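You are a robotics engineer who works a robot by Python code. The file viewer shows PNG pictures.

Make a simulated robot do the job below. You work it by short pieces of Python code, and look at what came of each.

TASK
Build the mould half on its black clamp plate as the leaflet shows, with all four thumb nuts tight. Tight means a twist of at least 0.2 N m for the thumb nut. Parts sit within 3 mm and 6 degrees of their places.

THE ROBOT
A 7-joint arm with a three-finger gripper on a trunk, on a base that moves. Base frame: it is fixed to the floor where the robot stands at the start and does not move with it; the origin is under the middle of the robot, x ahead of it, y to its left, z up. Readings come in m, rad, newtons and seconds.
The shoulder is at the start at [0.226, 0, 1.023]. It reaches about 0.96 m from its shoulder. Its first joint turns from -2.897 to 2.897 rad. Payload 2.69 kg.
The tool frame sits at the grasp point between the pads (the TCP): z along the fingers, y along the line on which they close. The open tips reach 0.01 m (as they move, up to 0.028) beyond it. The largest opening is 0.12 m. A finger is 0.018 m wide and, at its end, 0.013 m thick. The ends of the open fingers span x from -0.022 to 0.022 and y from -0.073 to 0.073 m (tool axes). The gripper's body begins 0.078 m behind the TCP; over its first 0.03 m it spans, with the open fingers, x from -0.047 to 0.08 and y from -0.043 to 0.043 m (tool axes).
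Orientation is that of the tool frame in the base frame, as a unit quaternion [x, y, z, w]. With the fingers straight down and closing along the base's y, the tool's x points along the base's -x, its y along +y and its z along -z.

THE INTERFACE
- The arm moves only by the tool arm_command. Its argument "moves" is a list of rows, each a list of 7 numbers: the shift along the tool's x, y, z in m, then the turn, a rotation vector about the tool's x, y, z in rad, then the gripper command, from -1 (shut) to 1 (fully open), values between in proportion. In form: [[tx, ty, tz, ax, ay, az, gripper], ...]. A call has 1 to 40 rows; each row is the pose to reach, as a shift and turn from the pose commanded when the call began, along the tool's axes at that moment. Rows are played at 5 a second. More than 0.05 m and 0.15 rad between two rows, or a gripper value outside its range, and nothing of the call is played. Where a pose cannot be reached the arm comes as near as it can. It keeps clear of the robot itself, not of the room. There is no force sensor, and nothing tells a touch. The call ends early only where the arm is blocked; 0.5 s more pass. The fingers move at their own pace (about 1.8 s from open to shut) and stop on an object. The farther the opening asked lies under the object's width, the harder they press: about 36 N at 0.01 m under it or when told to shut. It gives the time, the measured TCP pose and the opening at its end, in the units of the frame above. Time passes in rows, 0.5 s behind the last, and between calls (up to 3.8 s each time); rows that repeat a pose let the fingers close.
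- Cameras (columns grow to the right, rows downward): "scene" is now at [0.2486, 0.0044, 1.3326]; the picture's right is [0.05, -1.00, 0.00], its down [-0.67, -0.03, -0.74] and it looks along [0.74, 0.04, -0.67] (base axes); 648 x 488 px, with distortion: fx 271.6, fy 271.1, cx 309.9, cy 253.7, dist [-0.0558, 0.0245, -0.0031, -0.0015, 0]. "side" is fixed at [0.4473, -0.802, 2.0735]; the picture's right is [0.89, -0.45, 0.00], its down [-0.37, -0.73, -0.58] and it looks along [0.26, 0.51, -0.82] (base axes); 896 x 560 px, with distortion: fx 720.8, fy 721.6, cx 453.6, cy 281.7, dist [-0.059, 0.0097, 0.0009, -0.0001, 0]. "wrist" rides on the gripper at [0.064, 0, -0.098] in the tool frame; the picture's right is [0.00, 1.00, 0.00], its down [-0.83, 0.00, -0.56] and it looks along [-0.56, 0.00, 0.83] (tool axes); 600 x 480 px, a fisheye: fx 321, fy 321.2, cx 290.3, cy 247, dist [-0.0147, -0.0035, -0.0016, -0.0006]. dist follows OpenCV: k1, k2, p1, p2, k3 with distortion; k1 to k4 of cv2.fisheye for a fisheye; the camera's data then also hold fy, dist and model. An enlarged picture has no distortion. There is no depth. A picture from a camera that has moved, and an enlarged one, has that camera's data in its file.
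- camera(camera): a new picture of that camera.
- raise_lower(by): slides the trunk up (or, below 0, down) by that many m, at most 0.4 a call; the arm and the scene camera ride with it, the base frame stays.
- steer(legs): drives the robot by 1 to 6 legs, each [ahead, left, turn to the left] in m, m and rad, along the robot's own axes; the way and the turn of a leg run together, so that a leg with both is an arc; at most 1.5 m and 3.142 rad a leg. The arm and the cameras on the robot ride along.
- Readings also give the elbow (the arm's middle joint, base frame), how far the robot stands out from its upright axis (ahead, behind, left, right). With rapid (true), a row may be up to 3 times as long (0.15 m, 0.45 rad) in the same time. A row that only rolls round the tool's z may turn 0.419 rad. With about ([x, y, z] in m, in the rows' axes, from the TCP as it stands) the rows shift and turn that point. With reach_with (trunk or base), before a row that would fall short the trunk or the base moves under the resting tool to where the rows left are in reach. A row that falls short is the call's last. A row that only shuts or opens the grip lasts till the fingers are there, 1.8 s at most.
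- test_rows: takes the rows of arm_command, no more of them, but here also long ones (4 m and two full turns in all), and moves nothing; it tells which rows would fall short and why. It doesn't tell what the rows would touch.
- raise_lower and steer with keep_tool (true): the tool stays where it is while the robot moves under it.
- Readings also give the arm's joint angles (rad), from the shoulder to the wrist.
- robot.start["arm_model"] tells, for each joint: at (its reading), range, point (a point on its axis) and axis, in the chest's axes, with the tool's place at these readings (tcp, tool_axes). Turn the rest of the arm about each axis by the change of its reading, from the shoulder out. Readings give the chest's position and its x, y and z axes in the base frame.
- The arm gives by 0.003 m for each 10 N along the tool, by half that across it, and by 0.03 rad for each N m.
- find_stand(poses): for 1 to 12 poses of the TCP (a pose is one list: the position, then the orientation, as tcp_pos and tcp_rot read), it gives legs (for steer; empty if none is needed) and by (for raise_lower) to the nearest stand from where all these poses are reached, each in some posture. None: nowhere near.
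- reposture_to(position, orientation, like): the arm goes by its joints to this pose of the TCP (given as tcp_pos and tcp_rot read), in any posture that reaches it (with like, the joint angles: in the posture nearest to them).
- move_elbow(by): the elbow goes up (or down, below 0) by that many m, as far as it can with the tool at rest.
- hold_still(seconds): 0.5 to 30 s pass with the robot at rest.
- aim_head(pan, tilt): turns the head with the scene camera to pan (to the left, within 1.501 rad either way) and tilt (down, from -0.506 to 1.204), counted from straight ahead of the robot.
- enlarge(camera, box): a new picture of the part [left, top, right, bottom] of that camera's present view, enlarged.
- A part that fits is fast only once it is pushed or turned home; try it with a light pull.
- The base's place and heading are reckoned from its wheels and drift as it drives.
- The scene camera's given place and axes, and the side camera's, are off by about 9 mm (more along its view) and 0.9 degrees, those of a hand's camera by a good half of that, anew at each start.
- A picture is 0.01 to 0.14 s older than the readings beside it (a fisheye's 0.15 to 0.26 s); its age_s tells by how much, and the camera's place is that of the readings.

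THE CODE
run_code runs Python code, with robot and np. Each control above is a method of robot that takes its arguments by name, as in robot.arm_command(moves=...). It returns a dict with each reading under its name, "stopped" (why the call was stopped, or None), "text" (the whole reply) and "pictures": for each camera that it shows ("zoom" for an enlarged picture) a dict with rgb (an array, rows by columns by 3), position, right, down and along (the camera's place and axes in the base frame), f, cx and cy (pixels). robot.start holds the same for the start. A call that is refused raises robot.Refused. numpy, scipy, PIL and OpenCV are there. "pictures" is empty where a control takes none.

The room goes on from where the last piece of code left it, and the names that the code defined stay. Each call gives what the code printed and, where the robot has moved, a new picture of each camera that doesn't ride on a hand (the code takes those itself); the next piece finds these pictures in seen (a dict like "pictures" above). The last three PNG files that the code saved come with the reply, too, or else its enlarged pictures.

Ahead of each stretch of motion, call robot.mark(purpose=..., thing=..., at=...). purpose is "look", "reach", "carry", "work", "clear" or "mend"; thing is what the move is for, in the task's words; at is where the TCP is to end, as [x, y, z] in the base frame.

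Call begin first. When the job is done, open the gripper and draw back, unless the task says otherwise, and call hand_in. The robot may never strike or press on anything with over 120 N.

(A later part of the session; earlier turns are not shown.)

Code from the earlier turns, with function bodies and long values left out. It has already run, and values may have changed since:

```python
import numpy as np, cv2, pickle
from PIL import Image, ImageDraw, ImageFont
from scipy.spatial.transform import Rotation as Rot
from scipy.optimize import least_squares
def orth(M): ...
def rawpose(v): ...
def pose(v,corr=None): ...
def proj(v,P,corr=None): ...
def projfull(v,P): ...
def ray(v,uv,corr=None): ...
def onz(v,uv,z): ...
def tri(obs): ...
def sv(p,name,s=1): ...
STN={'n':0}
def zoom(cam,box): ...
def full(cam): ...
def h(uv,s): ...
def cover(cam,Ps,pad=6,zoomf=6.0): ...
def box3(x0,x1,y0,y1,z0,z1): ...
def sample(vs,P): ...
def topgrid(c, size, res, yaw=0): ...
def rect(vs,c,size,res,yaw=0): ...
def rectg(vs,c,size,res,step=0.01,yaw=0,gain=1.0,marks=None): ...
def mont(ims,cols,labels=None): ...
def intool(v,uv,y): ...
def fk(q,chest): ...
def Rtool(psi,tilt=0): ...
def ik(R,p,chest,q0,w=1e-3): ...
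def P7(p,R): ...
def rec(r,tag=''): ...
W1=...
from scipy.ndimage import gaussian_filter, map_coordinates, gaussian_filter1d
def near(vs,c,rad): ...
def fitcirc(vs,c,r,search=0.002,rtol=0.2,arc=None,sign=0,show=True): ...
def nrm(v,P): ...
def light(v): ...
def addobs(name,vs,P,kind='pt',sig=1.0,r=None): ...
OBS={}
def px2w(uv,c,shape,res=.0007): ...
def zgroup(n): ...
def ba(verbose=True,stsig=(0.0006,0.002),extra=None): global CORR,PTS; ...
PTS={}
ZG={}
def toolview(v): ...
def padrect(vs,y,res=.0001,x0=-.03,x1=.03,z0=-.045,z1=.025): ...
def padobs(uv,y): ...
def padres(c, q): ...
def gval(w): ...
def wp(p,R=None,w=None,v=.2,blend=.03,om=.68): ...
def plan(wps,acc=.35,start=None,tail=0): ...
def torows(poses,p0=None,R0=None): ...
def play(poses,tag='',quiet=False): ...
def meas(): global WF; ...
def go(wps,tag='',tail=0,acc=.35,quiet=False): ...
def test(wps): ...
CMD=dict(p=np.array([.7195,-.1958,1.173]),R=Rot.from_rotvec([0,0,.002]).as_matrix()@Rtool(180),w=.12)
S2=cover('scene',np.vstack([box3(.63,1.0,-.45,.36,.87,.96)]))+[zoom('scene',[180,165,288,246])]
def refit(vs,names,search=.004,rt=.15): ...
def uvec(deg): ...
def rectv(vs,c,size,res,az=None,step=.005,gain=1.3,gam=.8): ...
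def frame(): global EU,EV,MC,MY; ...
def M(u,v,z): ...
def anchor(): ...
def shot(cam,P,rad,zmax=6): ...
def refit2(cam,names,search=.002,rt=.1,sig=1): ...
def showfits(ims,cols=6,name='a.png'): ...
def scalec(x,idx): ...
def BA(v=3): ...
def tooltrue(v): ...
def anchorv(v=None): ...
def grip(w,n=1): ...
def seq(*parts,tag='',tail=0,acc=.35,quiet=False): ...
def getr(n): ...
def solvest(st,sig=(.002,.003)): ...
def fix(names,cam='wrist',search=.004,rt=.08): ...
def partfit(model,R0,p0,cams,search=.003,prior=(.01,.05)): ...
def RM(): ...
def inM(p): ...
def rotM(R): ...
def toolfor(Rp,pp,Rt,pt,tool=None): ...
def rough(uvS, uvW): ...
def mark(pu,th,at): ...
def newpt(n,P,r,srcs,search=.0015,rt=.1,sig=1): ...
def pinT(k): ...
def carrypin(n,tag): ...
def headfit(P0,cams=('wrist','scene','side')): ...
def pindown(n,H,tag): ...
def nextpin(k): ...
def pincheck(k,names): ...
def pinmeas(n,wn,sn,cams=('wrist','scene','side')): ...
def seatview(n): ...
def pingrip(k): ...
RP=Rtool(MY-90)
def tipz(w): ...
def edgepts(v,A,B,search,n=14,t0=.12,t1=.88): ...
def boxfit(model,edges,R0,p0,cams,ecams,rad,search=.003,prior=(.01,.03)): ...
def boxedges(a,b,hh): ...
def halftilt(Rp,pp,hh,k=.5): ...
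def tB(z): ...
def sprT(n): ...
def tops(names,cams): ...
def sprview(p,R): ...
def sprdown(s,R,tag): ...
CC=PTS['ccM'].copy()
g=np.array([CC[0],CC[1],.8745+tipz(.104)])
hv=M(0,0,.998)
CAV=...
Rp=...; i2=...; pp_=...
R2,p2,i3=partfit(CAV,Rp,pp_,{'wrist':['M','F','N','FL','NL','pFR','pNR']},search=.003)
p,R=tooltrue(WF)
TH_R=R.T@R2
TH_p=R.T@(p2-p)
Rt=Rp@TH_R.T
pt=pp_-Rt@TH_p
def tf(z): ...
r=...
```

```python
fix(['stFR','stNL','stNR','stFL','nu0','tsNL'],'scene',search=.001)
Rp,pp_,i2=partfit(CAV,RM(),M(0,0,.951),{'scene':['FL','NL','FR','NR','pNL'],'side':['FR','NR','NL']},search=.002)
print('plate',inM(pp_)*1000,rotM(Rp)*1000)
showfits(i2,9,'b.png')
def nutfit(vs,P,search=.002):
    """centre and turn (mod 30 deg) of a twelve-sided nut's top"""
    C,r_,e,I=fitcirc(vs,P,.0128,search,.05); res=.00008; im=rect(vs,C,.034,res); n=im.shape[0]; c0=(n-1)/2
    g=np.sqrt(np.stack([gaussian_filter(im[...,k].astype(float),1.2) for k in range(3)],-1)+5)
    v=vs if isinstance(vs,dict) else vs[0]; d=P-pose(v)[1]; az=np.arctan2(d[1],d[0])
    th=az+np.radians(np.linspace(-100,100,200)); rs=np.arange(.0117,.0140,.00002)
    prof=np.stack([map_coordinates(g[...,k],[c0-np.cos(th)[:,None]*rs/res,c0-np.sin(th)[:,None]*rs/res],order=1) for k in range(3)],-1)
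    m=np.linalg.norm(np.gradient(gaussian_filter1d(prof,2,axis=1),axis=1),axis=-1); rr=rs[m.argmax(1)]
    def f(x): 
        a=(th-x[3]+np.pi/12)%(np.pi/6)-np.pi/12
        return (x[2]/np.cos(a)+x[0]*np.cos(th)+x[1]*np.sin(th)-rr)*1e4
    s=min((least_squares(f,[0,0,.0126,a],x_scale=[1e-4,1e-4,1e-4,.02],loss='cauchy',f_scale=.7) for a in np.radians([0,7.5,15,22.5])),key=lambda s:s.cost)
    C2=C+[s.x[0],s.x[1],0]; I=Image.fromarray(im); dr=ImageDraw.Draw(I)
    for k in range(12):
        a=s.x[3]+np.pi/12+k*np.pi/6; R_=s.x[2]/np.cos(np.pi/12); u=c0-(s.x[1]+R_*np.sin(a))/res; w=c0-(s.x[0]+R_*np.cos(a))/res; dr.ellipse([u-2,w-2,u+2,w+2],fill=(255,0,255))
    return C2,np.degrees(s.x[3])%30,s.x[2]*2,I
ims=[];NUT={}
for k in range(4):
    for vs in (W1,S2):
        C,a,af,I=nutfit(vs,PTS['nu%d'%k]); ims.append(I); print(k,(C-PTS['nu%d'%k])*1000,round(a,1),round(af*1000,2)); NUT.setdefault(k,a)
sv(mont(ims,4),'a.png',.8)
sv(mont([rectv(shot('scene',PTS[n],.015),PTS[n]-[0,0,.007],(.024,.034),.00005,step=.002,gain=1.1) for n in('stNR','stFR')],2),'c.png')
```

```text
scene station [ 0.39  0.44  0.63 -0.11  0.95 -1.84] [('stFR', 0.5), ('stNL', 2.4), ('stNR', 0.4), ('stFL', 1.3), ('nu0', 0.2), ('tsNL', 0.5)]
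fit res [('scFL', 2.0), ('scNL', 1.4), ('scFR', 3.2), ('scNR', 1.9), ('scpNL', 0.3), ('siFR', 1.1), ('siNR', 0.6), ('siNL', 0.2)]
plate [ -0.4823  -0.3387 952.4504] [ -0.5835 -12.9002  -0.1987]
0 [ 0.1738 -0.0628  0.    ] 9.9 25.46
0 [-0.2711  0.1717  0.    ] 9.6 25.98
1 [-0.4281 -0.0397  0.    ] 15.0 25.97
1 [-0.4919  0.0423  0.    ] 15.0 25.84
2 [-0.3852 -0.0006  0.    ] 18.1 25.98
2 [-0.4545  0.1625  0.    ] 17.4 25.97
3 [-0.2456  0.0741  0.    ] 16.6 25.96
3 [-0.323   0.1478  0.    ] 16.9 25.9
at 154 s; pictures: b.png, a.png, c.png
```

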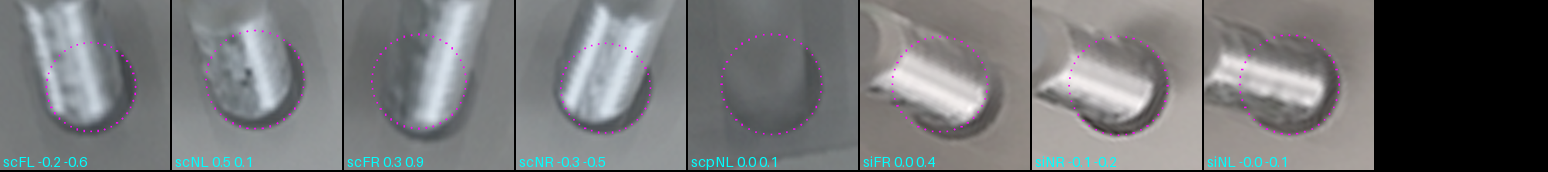

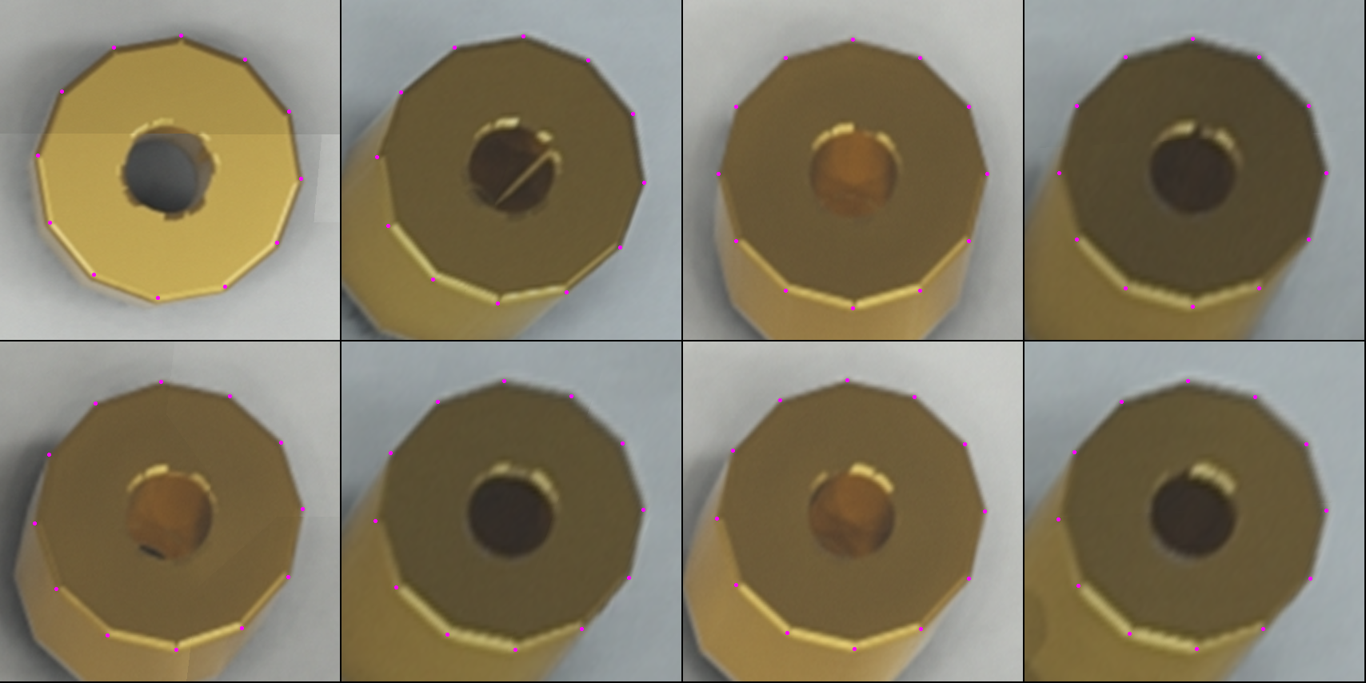

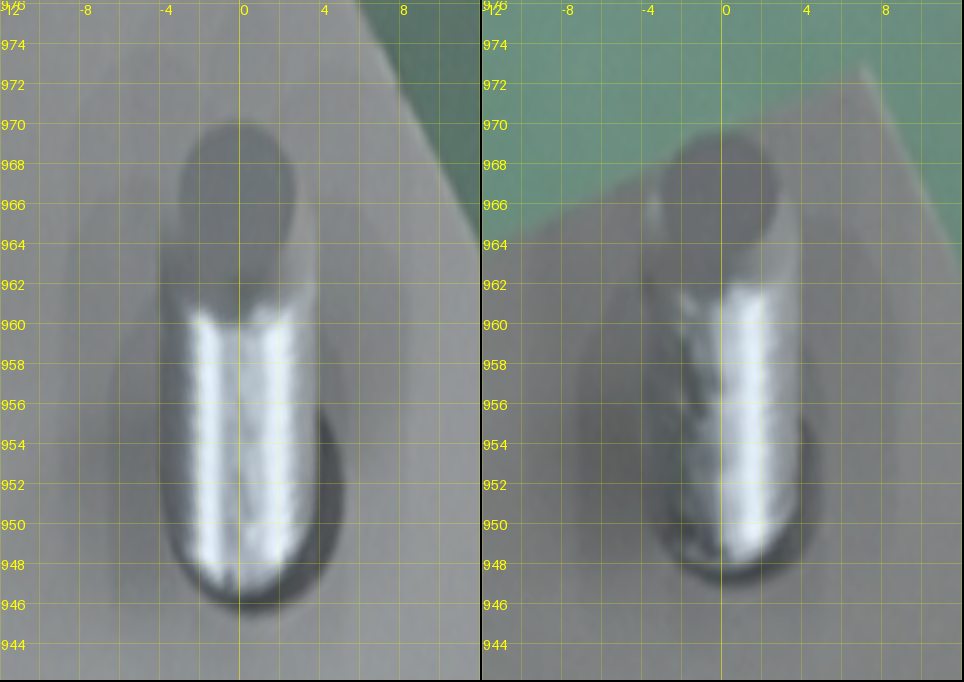

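```python
for k in [k for k in list(OBS) if k[1]==('scene',STN['n'])]: OBS.pop(k)
NUT={0:9.7,1:15.,2:17.7,3:16.7}; NC={k:PTS['nu%d'%k]+([-.00005,.00005,0] if k==0 else [-.0004,.0001,0]) for k in range(4)}
def nutT(k): return np.array([*NC[k][:2],.875+tipz(.026)])
p=CMD['p'].copy(); mark('clear','cavity plate',p+[0,0,.06]); seq(('g',.12,1),quiet=True)
g=nutT(0); mark('reach','thumb nut',g)
r=go([wp(p+[0,0,.035],v=.12,blend=.004),wp(p+[0,0,.07],blend=.03),wp(g+[.005,.02,.10],Rtool(NUT[0]),.046,blend=.05),wp(g+[0,0,.025],blend=.005),wp(g,v=.08)],'at nut0',tail=3)
sv(WF,'a.png',1.2); sv(shot('scene',M(0,0,.92),.11),'c.png',1.5)
```

```text
at nut0 rows 23 t 159.5 w 0.0461 q [-0.473, 1.878, 1.34, 2.283, 1.194, 1.534, -2.007] 
  cmd [ 0.6765 -0.2317  0.9029] meas-cmd mm [-1.01  0.17  2.57] mrad [-2.3 -1.7  3.6] tcp-cmd [ 0.6 -0.7  1.4] trunk 1.0219
at 160 s; pictures: scene, side, a.png, c.png
```

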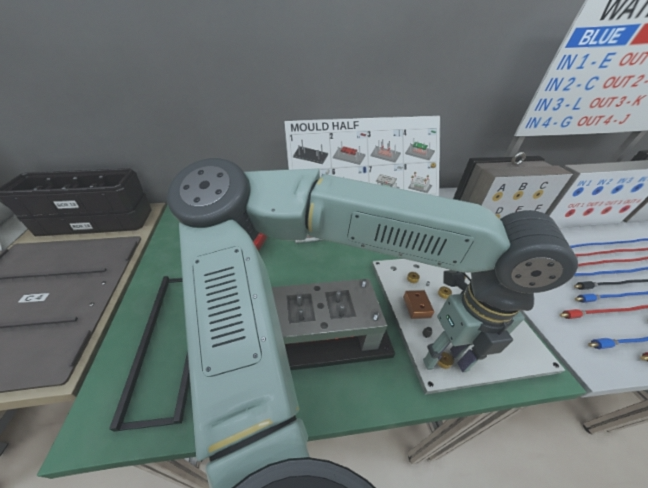

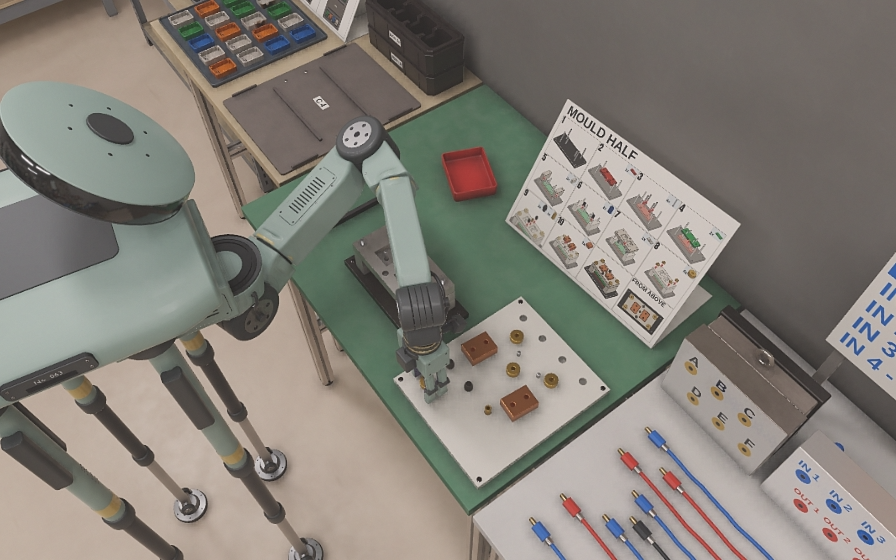

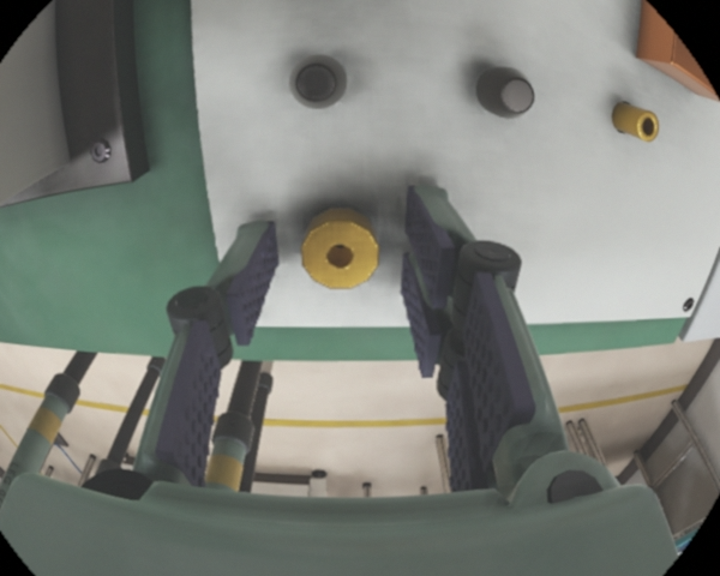

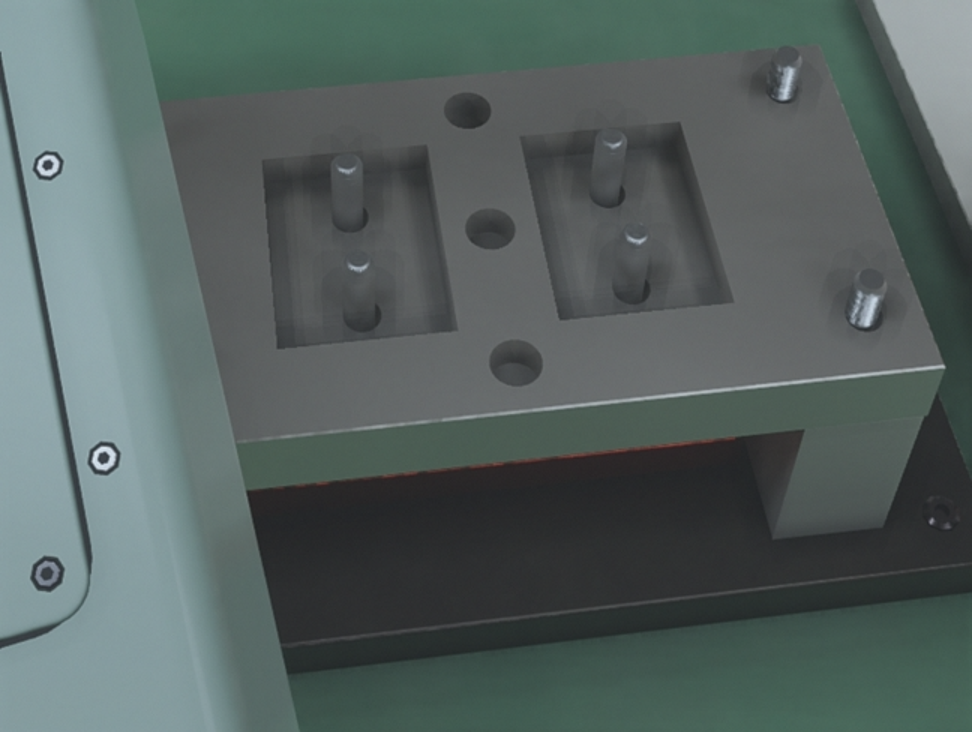

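```python
ims=fix(['kA','kB','bu','tsNR'],search=.004); p,R=tooltrue(WF); print((p-CMD['p'])*1000,Rot.from_matrix(R@CMD['R'].T).as_rotvec()*1000)
def nutseen(P):
    v=shot('wrist',P,.02); C,a,af,I=nutfit(v,P,.003); return C,a,af,I
C,a,af,I=nutseen(np.array([*NC[0][:2],.8866])); print((C-NC[0])*1000,a,af); ims.append((I,'nut')); showfits(ims,8,'b.png')
anchorv(); g=np.array([C[0],C[1],nutT(0)[2]]); R0=Rtool(a)
r=play([(g,R0,CMD['w']),(g,R0,.014),(g,R0,.014)],'grip nut0',quiet=True); print(r['width']); assert .022<r['width']<.028
S=PTS['stNR']; hv=np.array([S[0],S[1],.9662+.006+.0309]); mark('carry','thumb nut',hv-[0,0,.012])
r=go([wp(g+[0,0,.125],v=.18,blend=.05),wp(hv+[0,0,.025],Rtool(62),blend=.02),wp(hv,v=.07)],'nut0 hover',tail=3)
sv(WF,'a.png',1.5)
```

```text
wrist station [ 0.38  0.18 -1.96 -0.63 -1.52  0.02] [('kA', 0.9), ('kB', 2.4), ('bu', 1.7), ('tsNR', 0.4)]
[-0.4874  0.2887  0.5198] [-2.937  -3.2108  3.5775]
[-0.52    0.1881 -0.5861] 9.913863625995115 0.025584761933062767
0.0254
nut0 hover rows 17 t 164.3 w 0.0254 q [-0.96, 2.0, 1.073, 2.238, 0.93, 1.656, -2.492] 
  cmd [ 0.7114 -0.1012  1.0031] meas-cmd mm [ 1.23 -0.92  1.61] mrad [0.2 0.8 1.6] tcp-cmd [ 1.2 -1.3  0.8] trunk 1.0237
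at 164 s; pictures: scene, side, b.png, a.png
```

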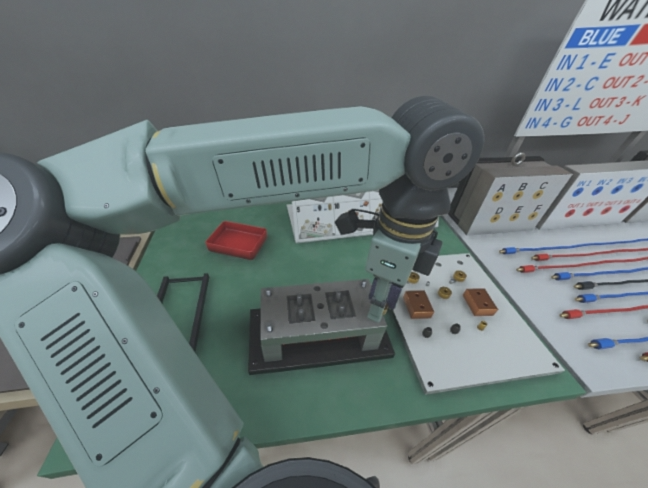

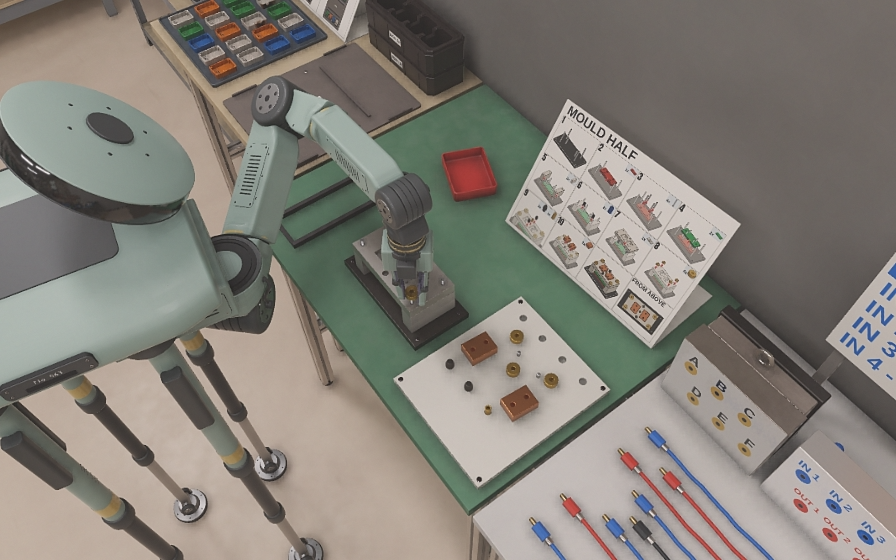

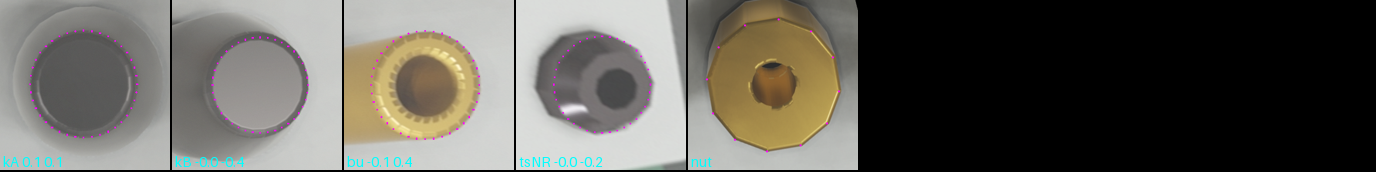

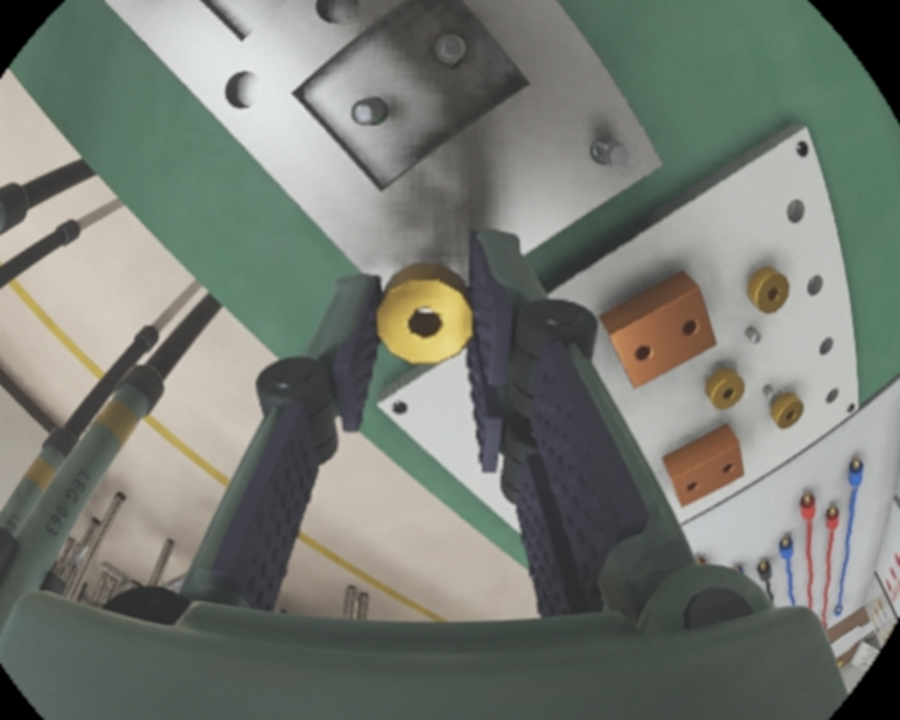

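```python
for k in [k for k in list(OBS) if k[0] in('kA','kB','bu','tsNR') and k[1][1]>=STN['n']-2]: OBS.pop(k)
ims=fix(['stFR','pp0','pp1','pp2','cuA1','cuA2','cuB2','nu1'],search=.003)
fix(['pp0','pp3','nu2','tsNL','tsNR','nu3','cuA2'],'scene',search=.001)
ZG.update(hM='hole',hN='hole',hF='hole')
ims+=newpt('hN',M(-.039,-.0004,.951),.0063,['wrist','scene'],.002)+newpt('hM',M(0,-.0004,.951),.0063,['wrist','scene'],.002)+newpt('hF',M(.039,-.0004,.951),.0063,['scene'],.002)
for n in('hN','hM'):
    PTS[n],e=tri([(o['v'],o['n']) for o in OBS.values() if o['name']==n]); print(n,inM(PTS[n])*1000,np.round(e,4))
o=[o for o in OBS.values() if o['name']=='hF'][0]; PTS['hF']=onz(o['v'],o['n'],PTS['hM'][2]); print(inM(PTS['hF'])*1000)
p,R=tooltrue(WF); print('tool-stud',(p-PTS['stNR'])*1000,Rot.from_matrix(R@CMD['R'].T).as_rotvec()*1000)
def nutinhand(zt=.0159):
    p,R=tooltrue(WF); P=p+R@[0,0,zt]; v=shot('wrist',P,.018); C,a,af,I=nutfit(v,P,.002); Ch,rh,e,I2=fitcirc(v,C,.0043,.001,.1)
    psi=np.degrees(np.arctan2(R[1,0],R[0,0])); print('nut in tool',(R.T@(C-p)*1000).round(2),'hole',(R.T@(Ch-p)*1000).round(2),'af %.2f hole %.2f turn %.1f'%(af*1000,rh*2000,(a-psi+15)%30-15))
    return C,[(I,'nut'),(I2,'hole')]
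C,i2=nutinhand(); showfits(ims+i2,8,'b.png')
S=PTS['stNR']; sv(mont([rectv(shot(c,S+[0,0,.01],.03),S+[0,0,.008],(.05,.06),.0001) for c in('scene','side')],2),'c.png')
```

```text
wrist station [-0.41  0.1  -1.59  1.7  -0.63 -1.86] [('stFR', 0.2), ('pp0', 0.1), ('pp1', 0.1), ('pp2', 0.3), ('cuA1', 0.2), ('cuA2', 0.2), ('cuB2', 0.4), ('nu1', 0.2)]
scene station [-0.22 -0.23  0.66  0.59  0.01 -0.13] [('pp0', 1.3), ('pp3', 0.6), ('nu2', 0.4), ('tsNL', 0.2), ('tsNR', 0.3), ('nu3', 0.4), ('cuA2', 0.4)]
hN [-39.6605  -0.4757 952.2908] [0. 0.]
hM [ -0.9933  -0.4222 952.7535] [0.0001 0.0001]
[ 38.052   -0.3772 952.7535]
tool-stud [ 0.781  -0.5904 36.8186] [ 1.8912  0.1744 -0.2179]
nut in tool [-0.55  0.25 15.9 ] hole [-0.29  0.31 15.9 ] af 24.70 hole 8.77 turn -0.3
at 164 s; pictures: b.png, c.png
```

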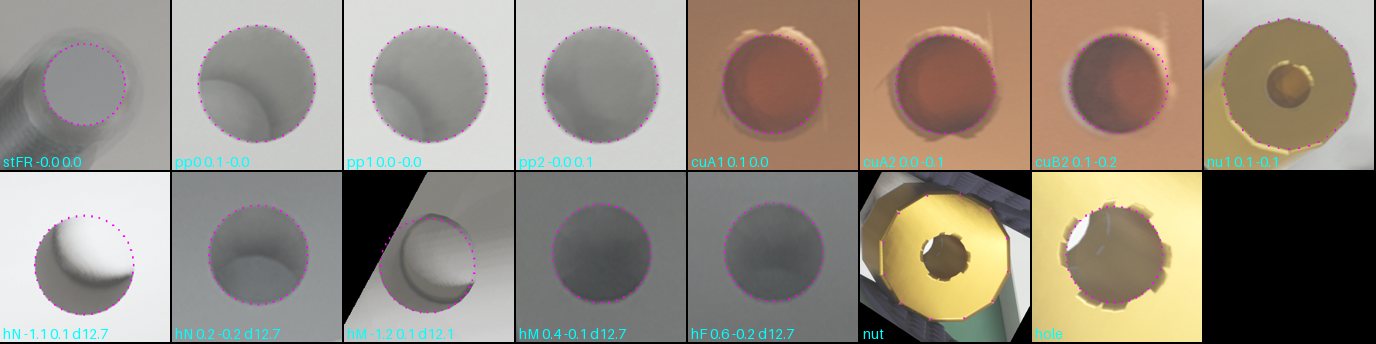

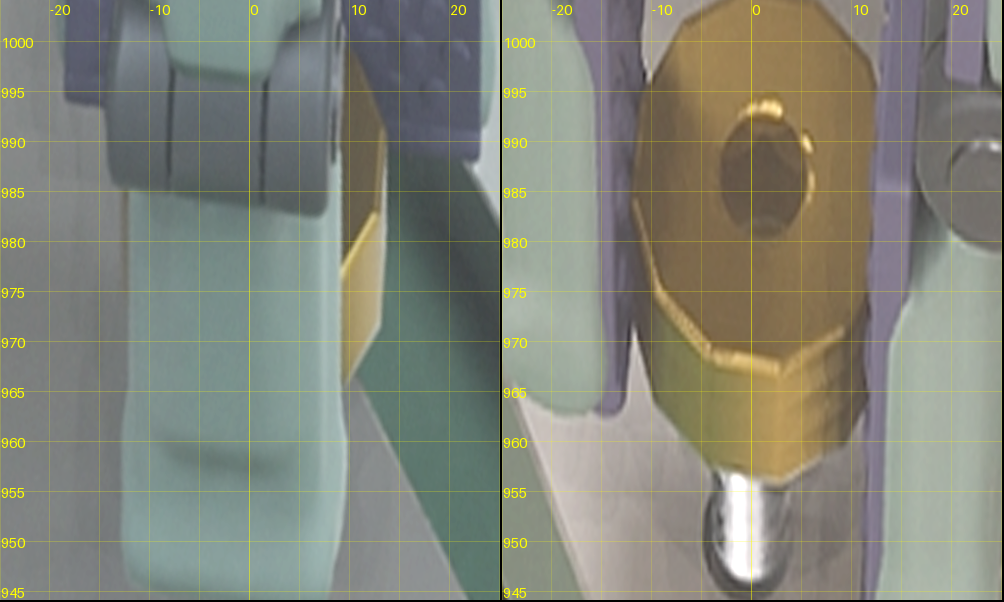

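```python
OBS.pop(('pp0',('scene',STN['n']),'pt')); print(solvest(('scene',STN['n'])))
for n in('hN','hM'):
    PTS[n],e=tri([(o['v'],o['n']) for o in OBS.values() if o['name']==n]); print(n,inM(PTS[n])*1000,np.round(e,4))
ims=[rectv(shot('scene',M(-.052,s*.086,.915),.04),M(-.052,s*.086,.915),(.06,.1),.00011,MY-90,gain=1.6) for s in(1,-1)]
sv(mont(ims,2),'a.png')
sv(rectv(shot('side',M(0,-.101,.915),.055),M(0,-.101,.915),(.13,.1),.00011,MY,gain=1.6),'b.png')
```

```text
(array([ 0.0002, -0.    ,  0.0004,  0.    ,  0.0005, -0.0004]), [('pp3', 0.3), ('nu2', 0.3), ('tsNL', 0.1), ('tsNR', 0.3), ('nu3', 0.2), ('cuA2', 0.3), ('hN', 0.1), ('hM', 0.2), ('hF', 0.4)])
hN [-39.6677  -0.5056 952.3024] [0. 0.]
hM [ -1.0135  -0.4551 952.7324] [0.0001 0.0001]
at 164 s; pictures: a.png, b.png
```

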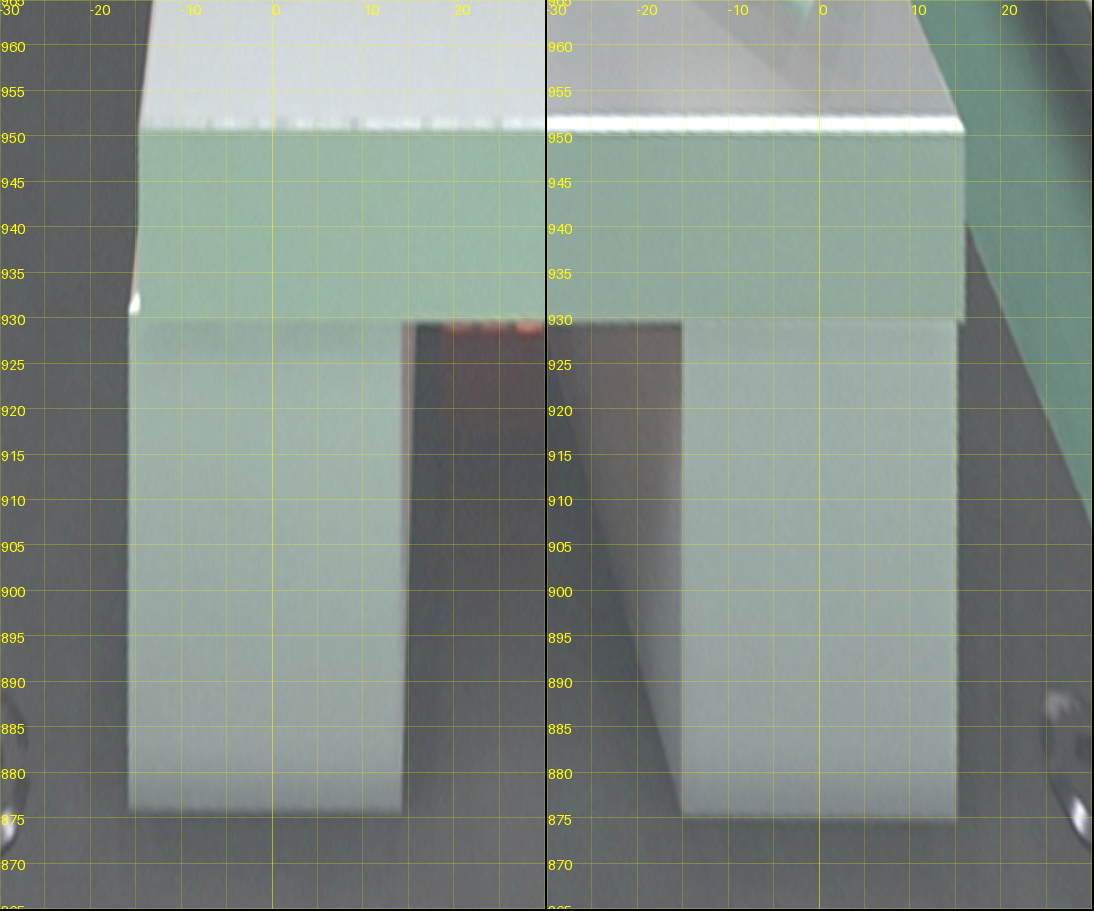

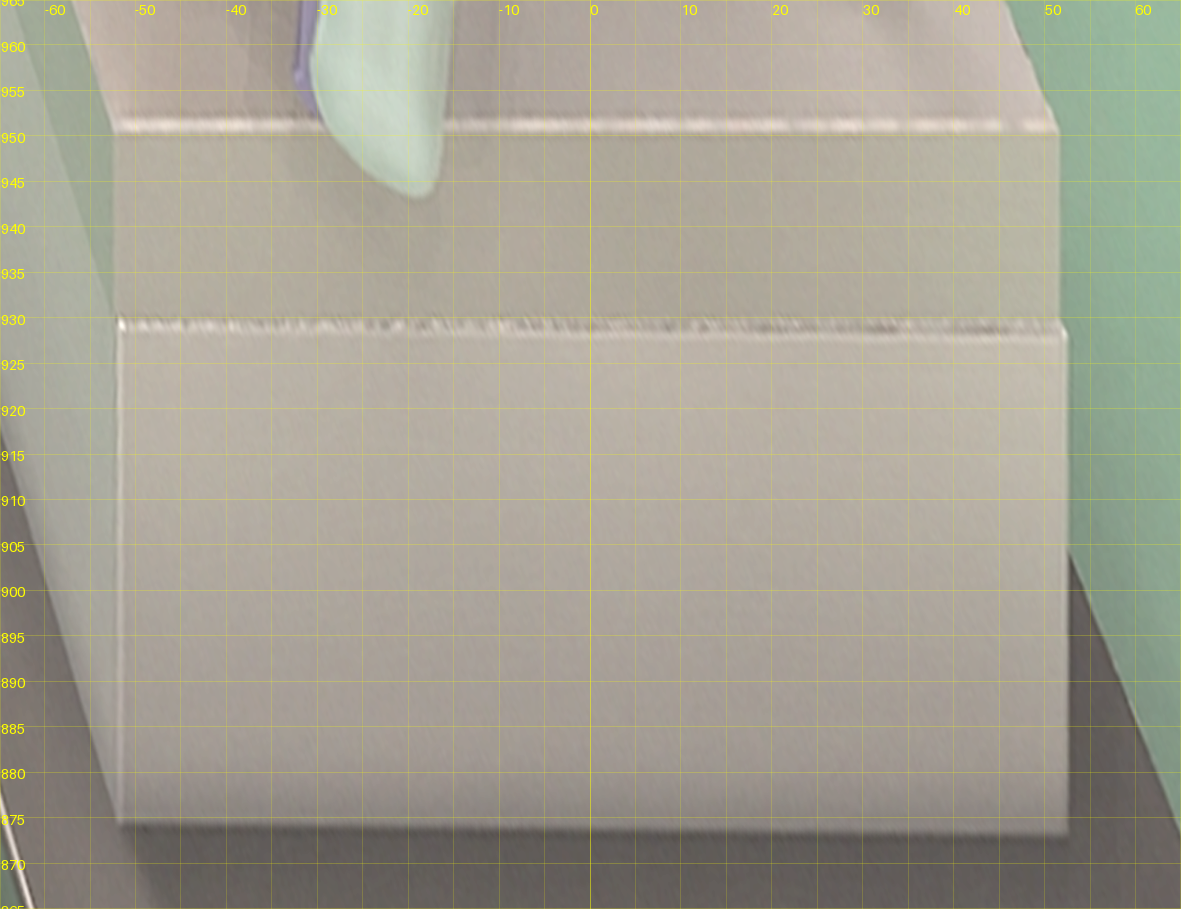

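```python
for n in('hN','hM','hF'): PTS[n][2]=.952
PTS['hN']=M(-.0395,-.00045,.952); PTS['hM']=M(-.0005,-.00045,.952); PTS['hF']=M(.0385,-.00045,.952)
anchorv(); S=PTS['stNR']; Rn=Rtool(62); off=Rn@[0,.00025,0]
def nz(zb,S=None): return np.array([S[0],S[1],zb+.0309])-off
r=go([wp(nz(.9685,S),Rn,v=.015,blend=.001),wp(nz(.960,S),v=.015)],'nut0 on',tail=3)
sv(WF,'a.png',1.2)
ims=fix(['stFR','pp0','pp1','pp2','cuA1','cuA2','hN'],search=.003); p,R=tooltrue(WF); print('tool-cmd',(p-CMD['p'])*1000,Rot.from_matrix(R@CMD['R'].T).as_rotvec()*1000)
C,i2=nutinhand(); print('nut top',C[2]); showfits(ims+i2,9,'b.png')
sv(mont([rectv(shot(c,S+[0,0,.0],.03),S+[0,0,.0],(.05,.06),.0001) for c in('side',)]+[shot('wrist',C,.018)['rgb']],2),'c.png')
```

```text
nut0 on rows 8 t 166.0 w 0.0254 q [-0.967, 1.99, 1.094, 2.264, 0.949, 1.637, -2.498] 
  cmd [ 0.7112 -0.1011  0.9909] meas-cmd mm [-0.17 -0.87  0.85] mrad [1.6 1.4 0.6] tcp-cmd [1.2 0.4 0.5] trunk 1.0237
wrist station [-0.05  1.38 -0.46 -0.35 -0.93 -1.44] [('stFR', 0.5), ('pp0', 0.3), ('pp1', 0.2), ('pp2', 0.4), ('cuA1', 0.4), ('cuA2', 0.1), ('hN', 0.4)]
tool-cmd [-0.1981  0.52    0.3791] [ 1.2164  0.4644 -0.8938]
nut in tool [-0.35  0.19 15.9 ] hole [-0.31  0.31 15.9 ] af 24.94 hole 8.75 turn -0.6
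nut top 0.9753790722056475
at 166 s; pictures: scene, side, a.png, b.png, c.png
```

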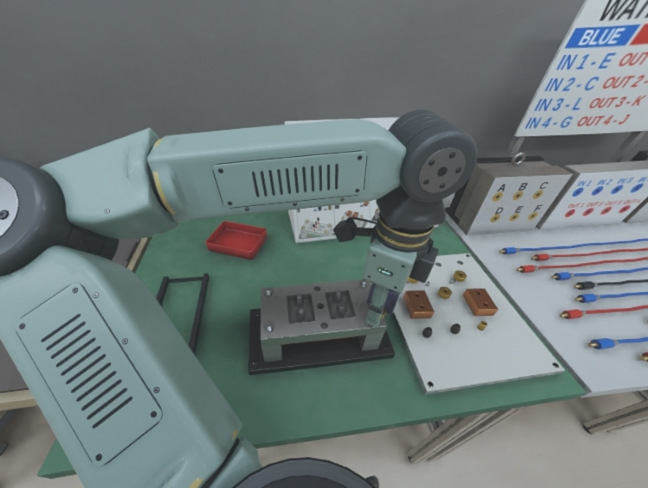

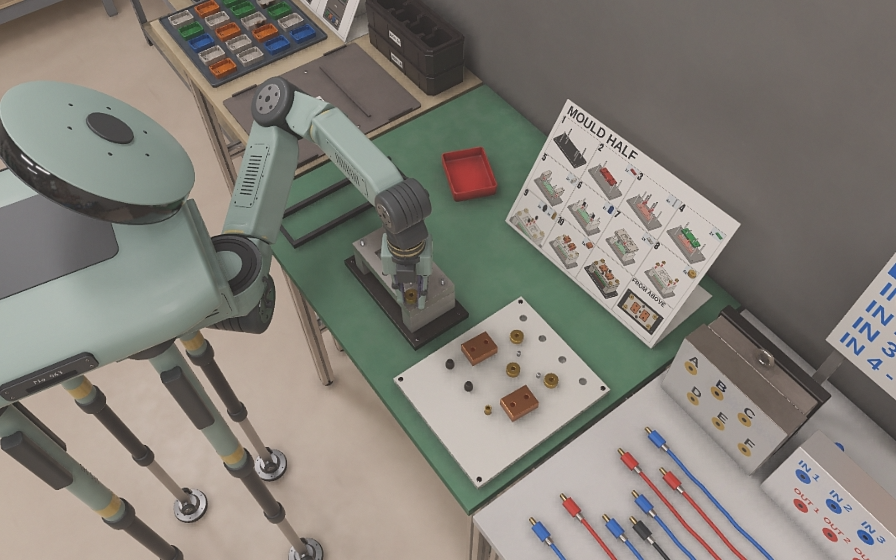

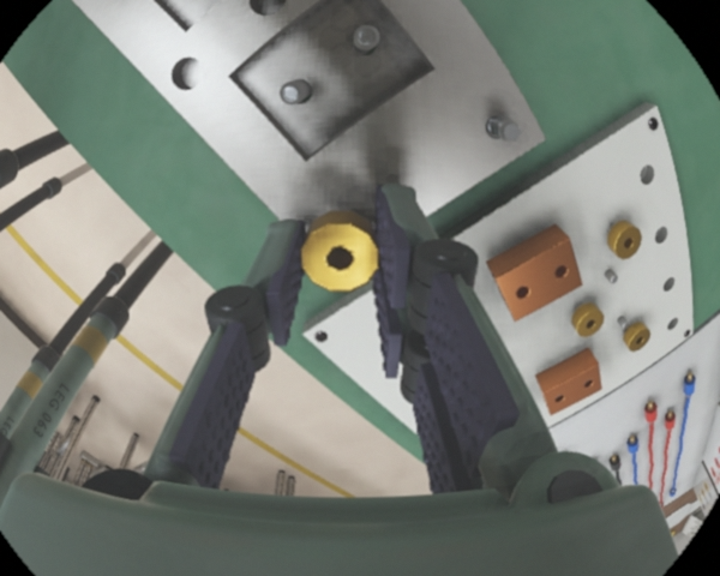

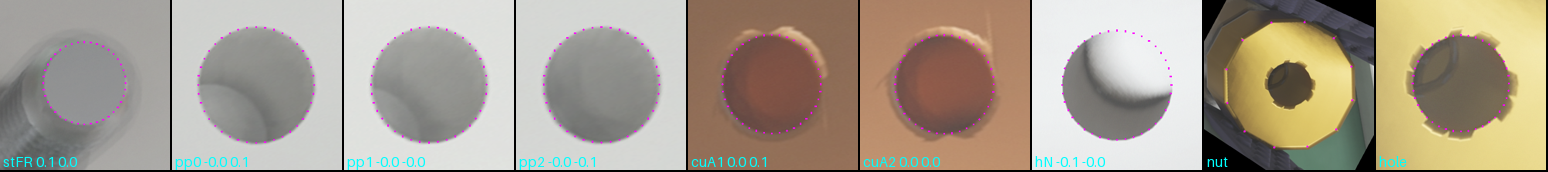

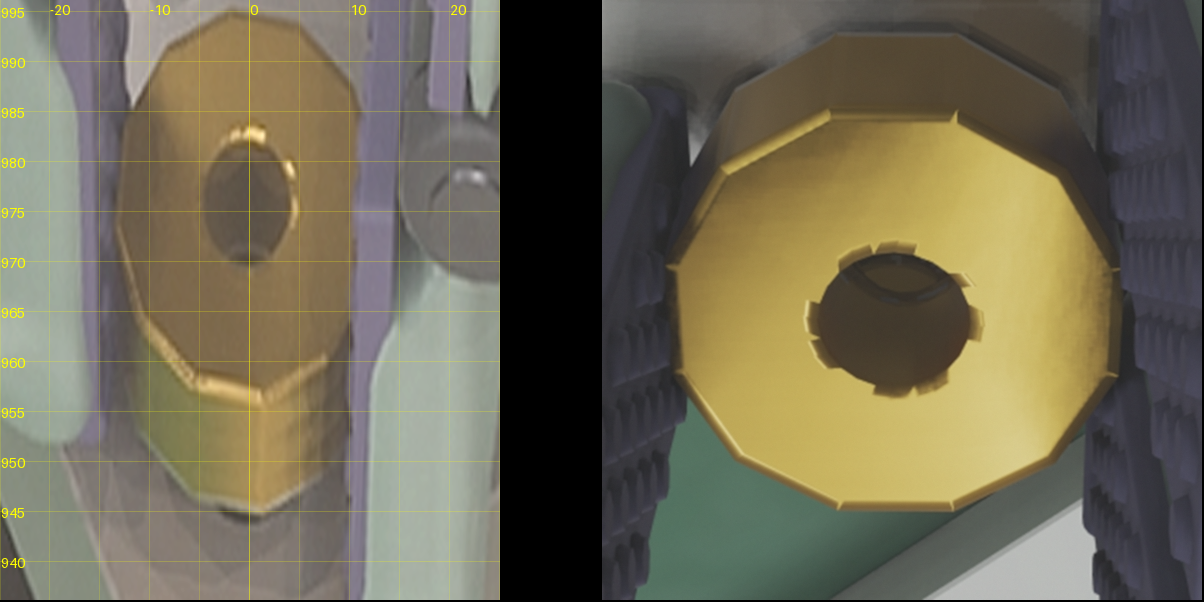

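```python
mark('work','thumb nut',nz(.952,S))
r=go([wp(CMD['p']-[0,0,.004],v=.01)],'nut0 on2',tail=3)
def state(names,tag=''):
    ims=fix(names,search=.003); p,R=tooltrue(WF); print(tag,'tool z %.4f'%p[2],'tool-cmd',((p-CMD['p'])*1000).round(2),(Rot.from_matrix(R@CMD['R'].T).as_rotvec()*1000).round(1)); return ims
ims=state(['stFR','pp0','pp1','pp2','cuA1','cuA2','hN'])
C,i2=nutinhand(); print('nut top',C[2]); showfits(ims+i2,9,'b.png')
```

```text
nut0 on2 rows 6 t 167.3 w 0.0254 q [-0.965, 1.986, 1.103, 2.269, 0.956, 1.63, -2.498] 
  cmd [ 0.7112 -0.1011  0.9869] meas-cmd mm [0.03 0.12 1.72] mrad [0.3 1.2 0. ] tcp-cmd [ 2.4 -0.5  0. ] trunk 1.0237
wrist station [ 0.07 -0.04 -1.26  0.57  0.12 -1.54] [('stFR', 0.4), ('pp0', 0.1), ('pp1', 0.2), ('pp2', 0.2), ('cuA1', 0.3), ('cuA2', 0.1), ('hN', 0.4)]
 tool z 0.9873 tool-cmd [0.   0.18 0.43] [ 0.9  1.3 -1.5]
nut in tool [-0.34  0.2  15.9 ] hole [-0.29  0.31 15.9 ] af 24.95 hole 8.77 turn -0.6
nut top 0.9714324054727983
at 167 s; pictures: scene, side, b.png
```

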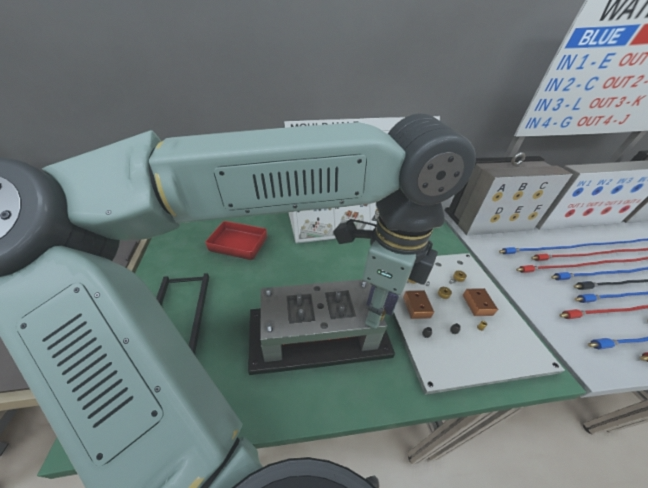

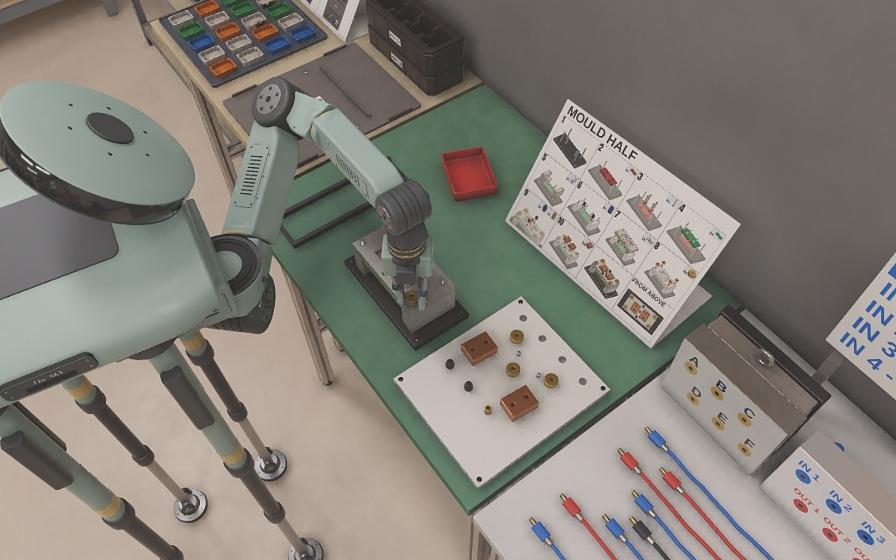

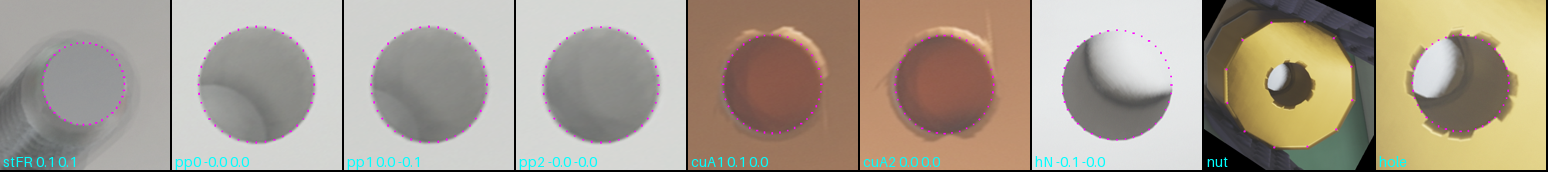

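```python
r=go([wp(CMD['p']-[0,0,.005],v=.01)],'nut0 on3',tail=3)
ims=state(['stFR','pp0','pp1','pp2','cuA1','cuA2','hN'])
C,i2=nutinhand(); print('nut top',C[2]); showfits(ims+i2,9,'b.png')
```

```text
nut0 on3 rows 6 t 168.6 w 0.0254 q [-0.967, 1.986, 1.103, 2.271, 0.958, 1.627, -2.498] 
  cmd [ 0.7112 -0.1011  0.9819] meas-cmd mm [-1.47  0.23  5.68] mrad [-0.6 -1.8  0.2] tcp-cmd [ 2.4 -0.4  4.9] trunk 1.0238
wrist station [ 1.52 -0.08 -0.37 -0.09  0.2  -2.09] [('stFR', 0.2), ('pp0', 0.3), ('pp1', 0.1), ('pp2', 0.4), ('cuA1', 0.4), ('cuA2', 0.2), ('hN', 0.4)]
 tool z 0.9872 tool-cmd [-0.08  0.2   5.32] [-0.7 -1.6 -1.8]
nut in tool [-0.39  0.22 15.9 ] hole [-0.33  0.33 15.9 ] af 24.96 hole 8.78 turn -0.5
nut top 0.9713237265880816
at 169 s; pictures: scene, side, b.png
```

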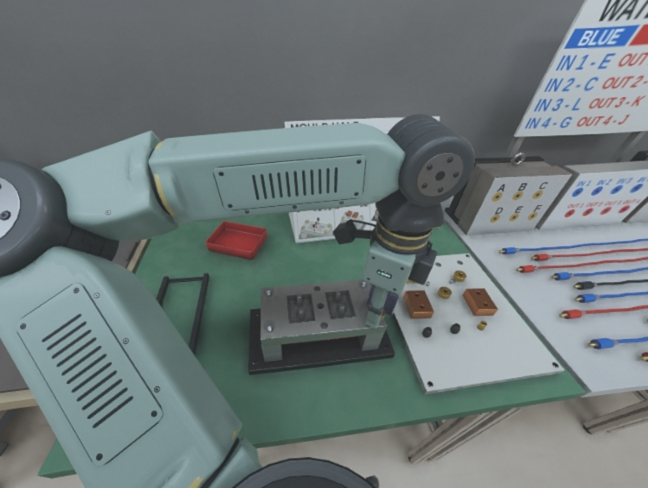

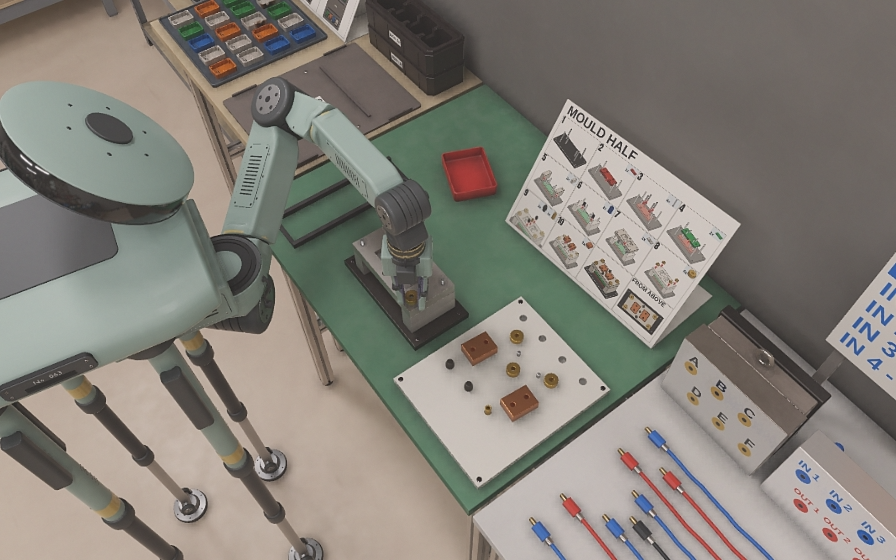

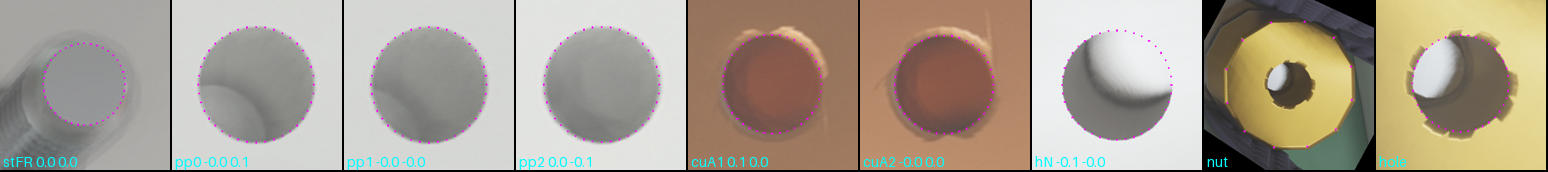

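```python
def rollprof(A,mx=.41):
    s=np.sign(A); A=abs(A); n=1
    while True:
        w=np.minimum(np.minimum((np.arange(n)+1)*.21,(n-np.arange(n))*.17),mx)
        if w.sum()>=A: break
        n+=1
    return s*np.cumsum(w*A/w.sum())
def rawplay(rows,tag='',quiet=False):
    r=robot.arm_command(moves=[[float(x) for x in row] for row in rows]); d=rec(r,tag); l=rows[-1]
    if r['stopped']: print('STOPPED',r['text']); raise RuntimeError('stopped')
    CMD['p']=CMD['p']+CMD['R']@np.array(l[:3]); CMD['R']=CMD['R']@Rot.from_rotvec(l[3:6]).as_matrix(); CMD['w']=(l[6]+1)*.06
    d['cmd']=(CMD['p'].copy(),CMD['R'].copy(),CMD['w']); m=meas(); d['meas']=m
    if not quiet: print(tag,'rows',len(rows),'t',r['clock'],'w',r['width'],'q',r['joint angles'],'meas-cmd mm',((m[0]-CMD['p'])*1000).round(2),'mrad',(Rot.from_matrix(m[1]@CMD['R'].T).as_rotvec()*1000).round(1))
    return r
a=rollprof(5.1); g_=gval(CMD['w'])
rows=[[0,0,-.0035,0,0,.1,g_]]+[[0,0,-.0035+.001*x/5.1,0,0,x,g_] for x in .1+rollprof(5.0)]
rows+=[rows[-1]]*3
try: r=rawplay(rows,'stroke 1')
except robot.Refused as e: print('refused',e)
sv(WF,'a.png',1.2)
```

```text
stroke 1 rows 18 t 172.3 w 0.0254 q [-0.862, 1.805, 1.04, 2.267, 1.037, 1.801, 2.494] meas-cmd mm [ 0.59 -0.82  3.27] mrad [-1.4  2.3 -2.6]
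at 172 s; pictures: scene, side, a.png
```

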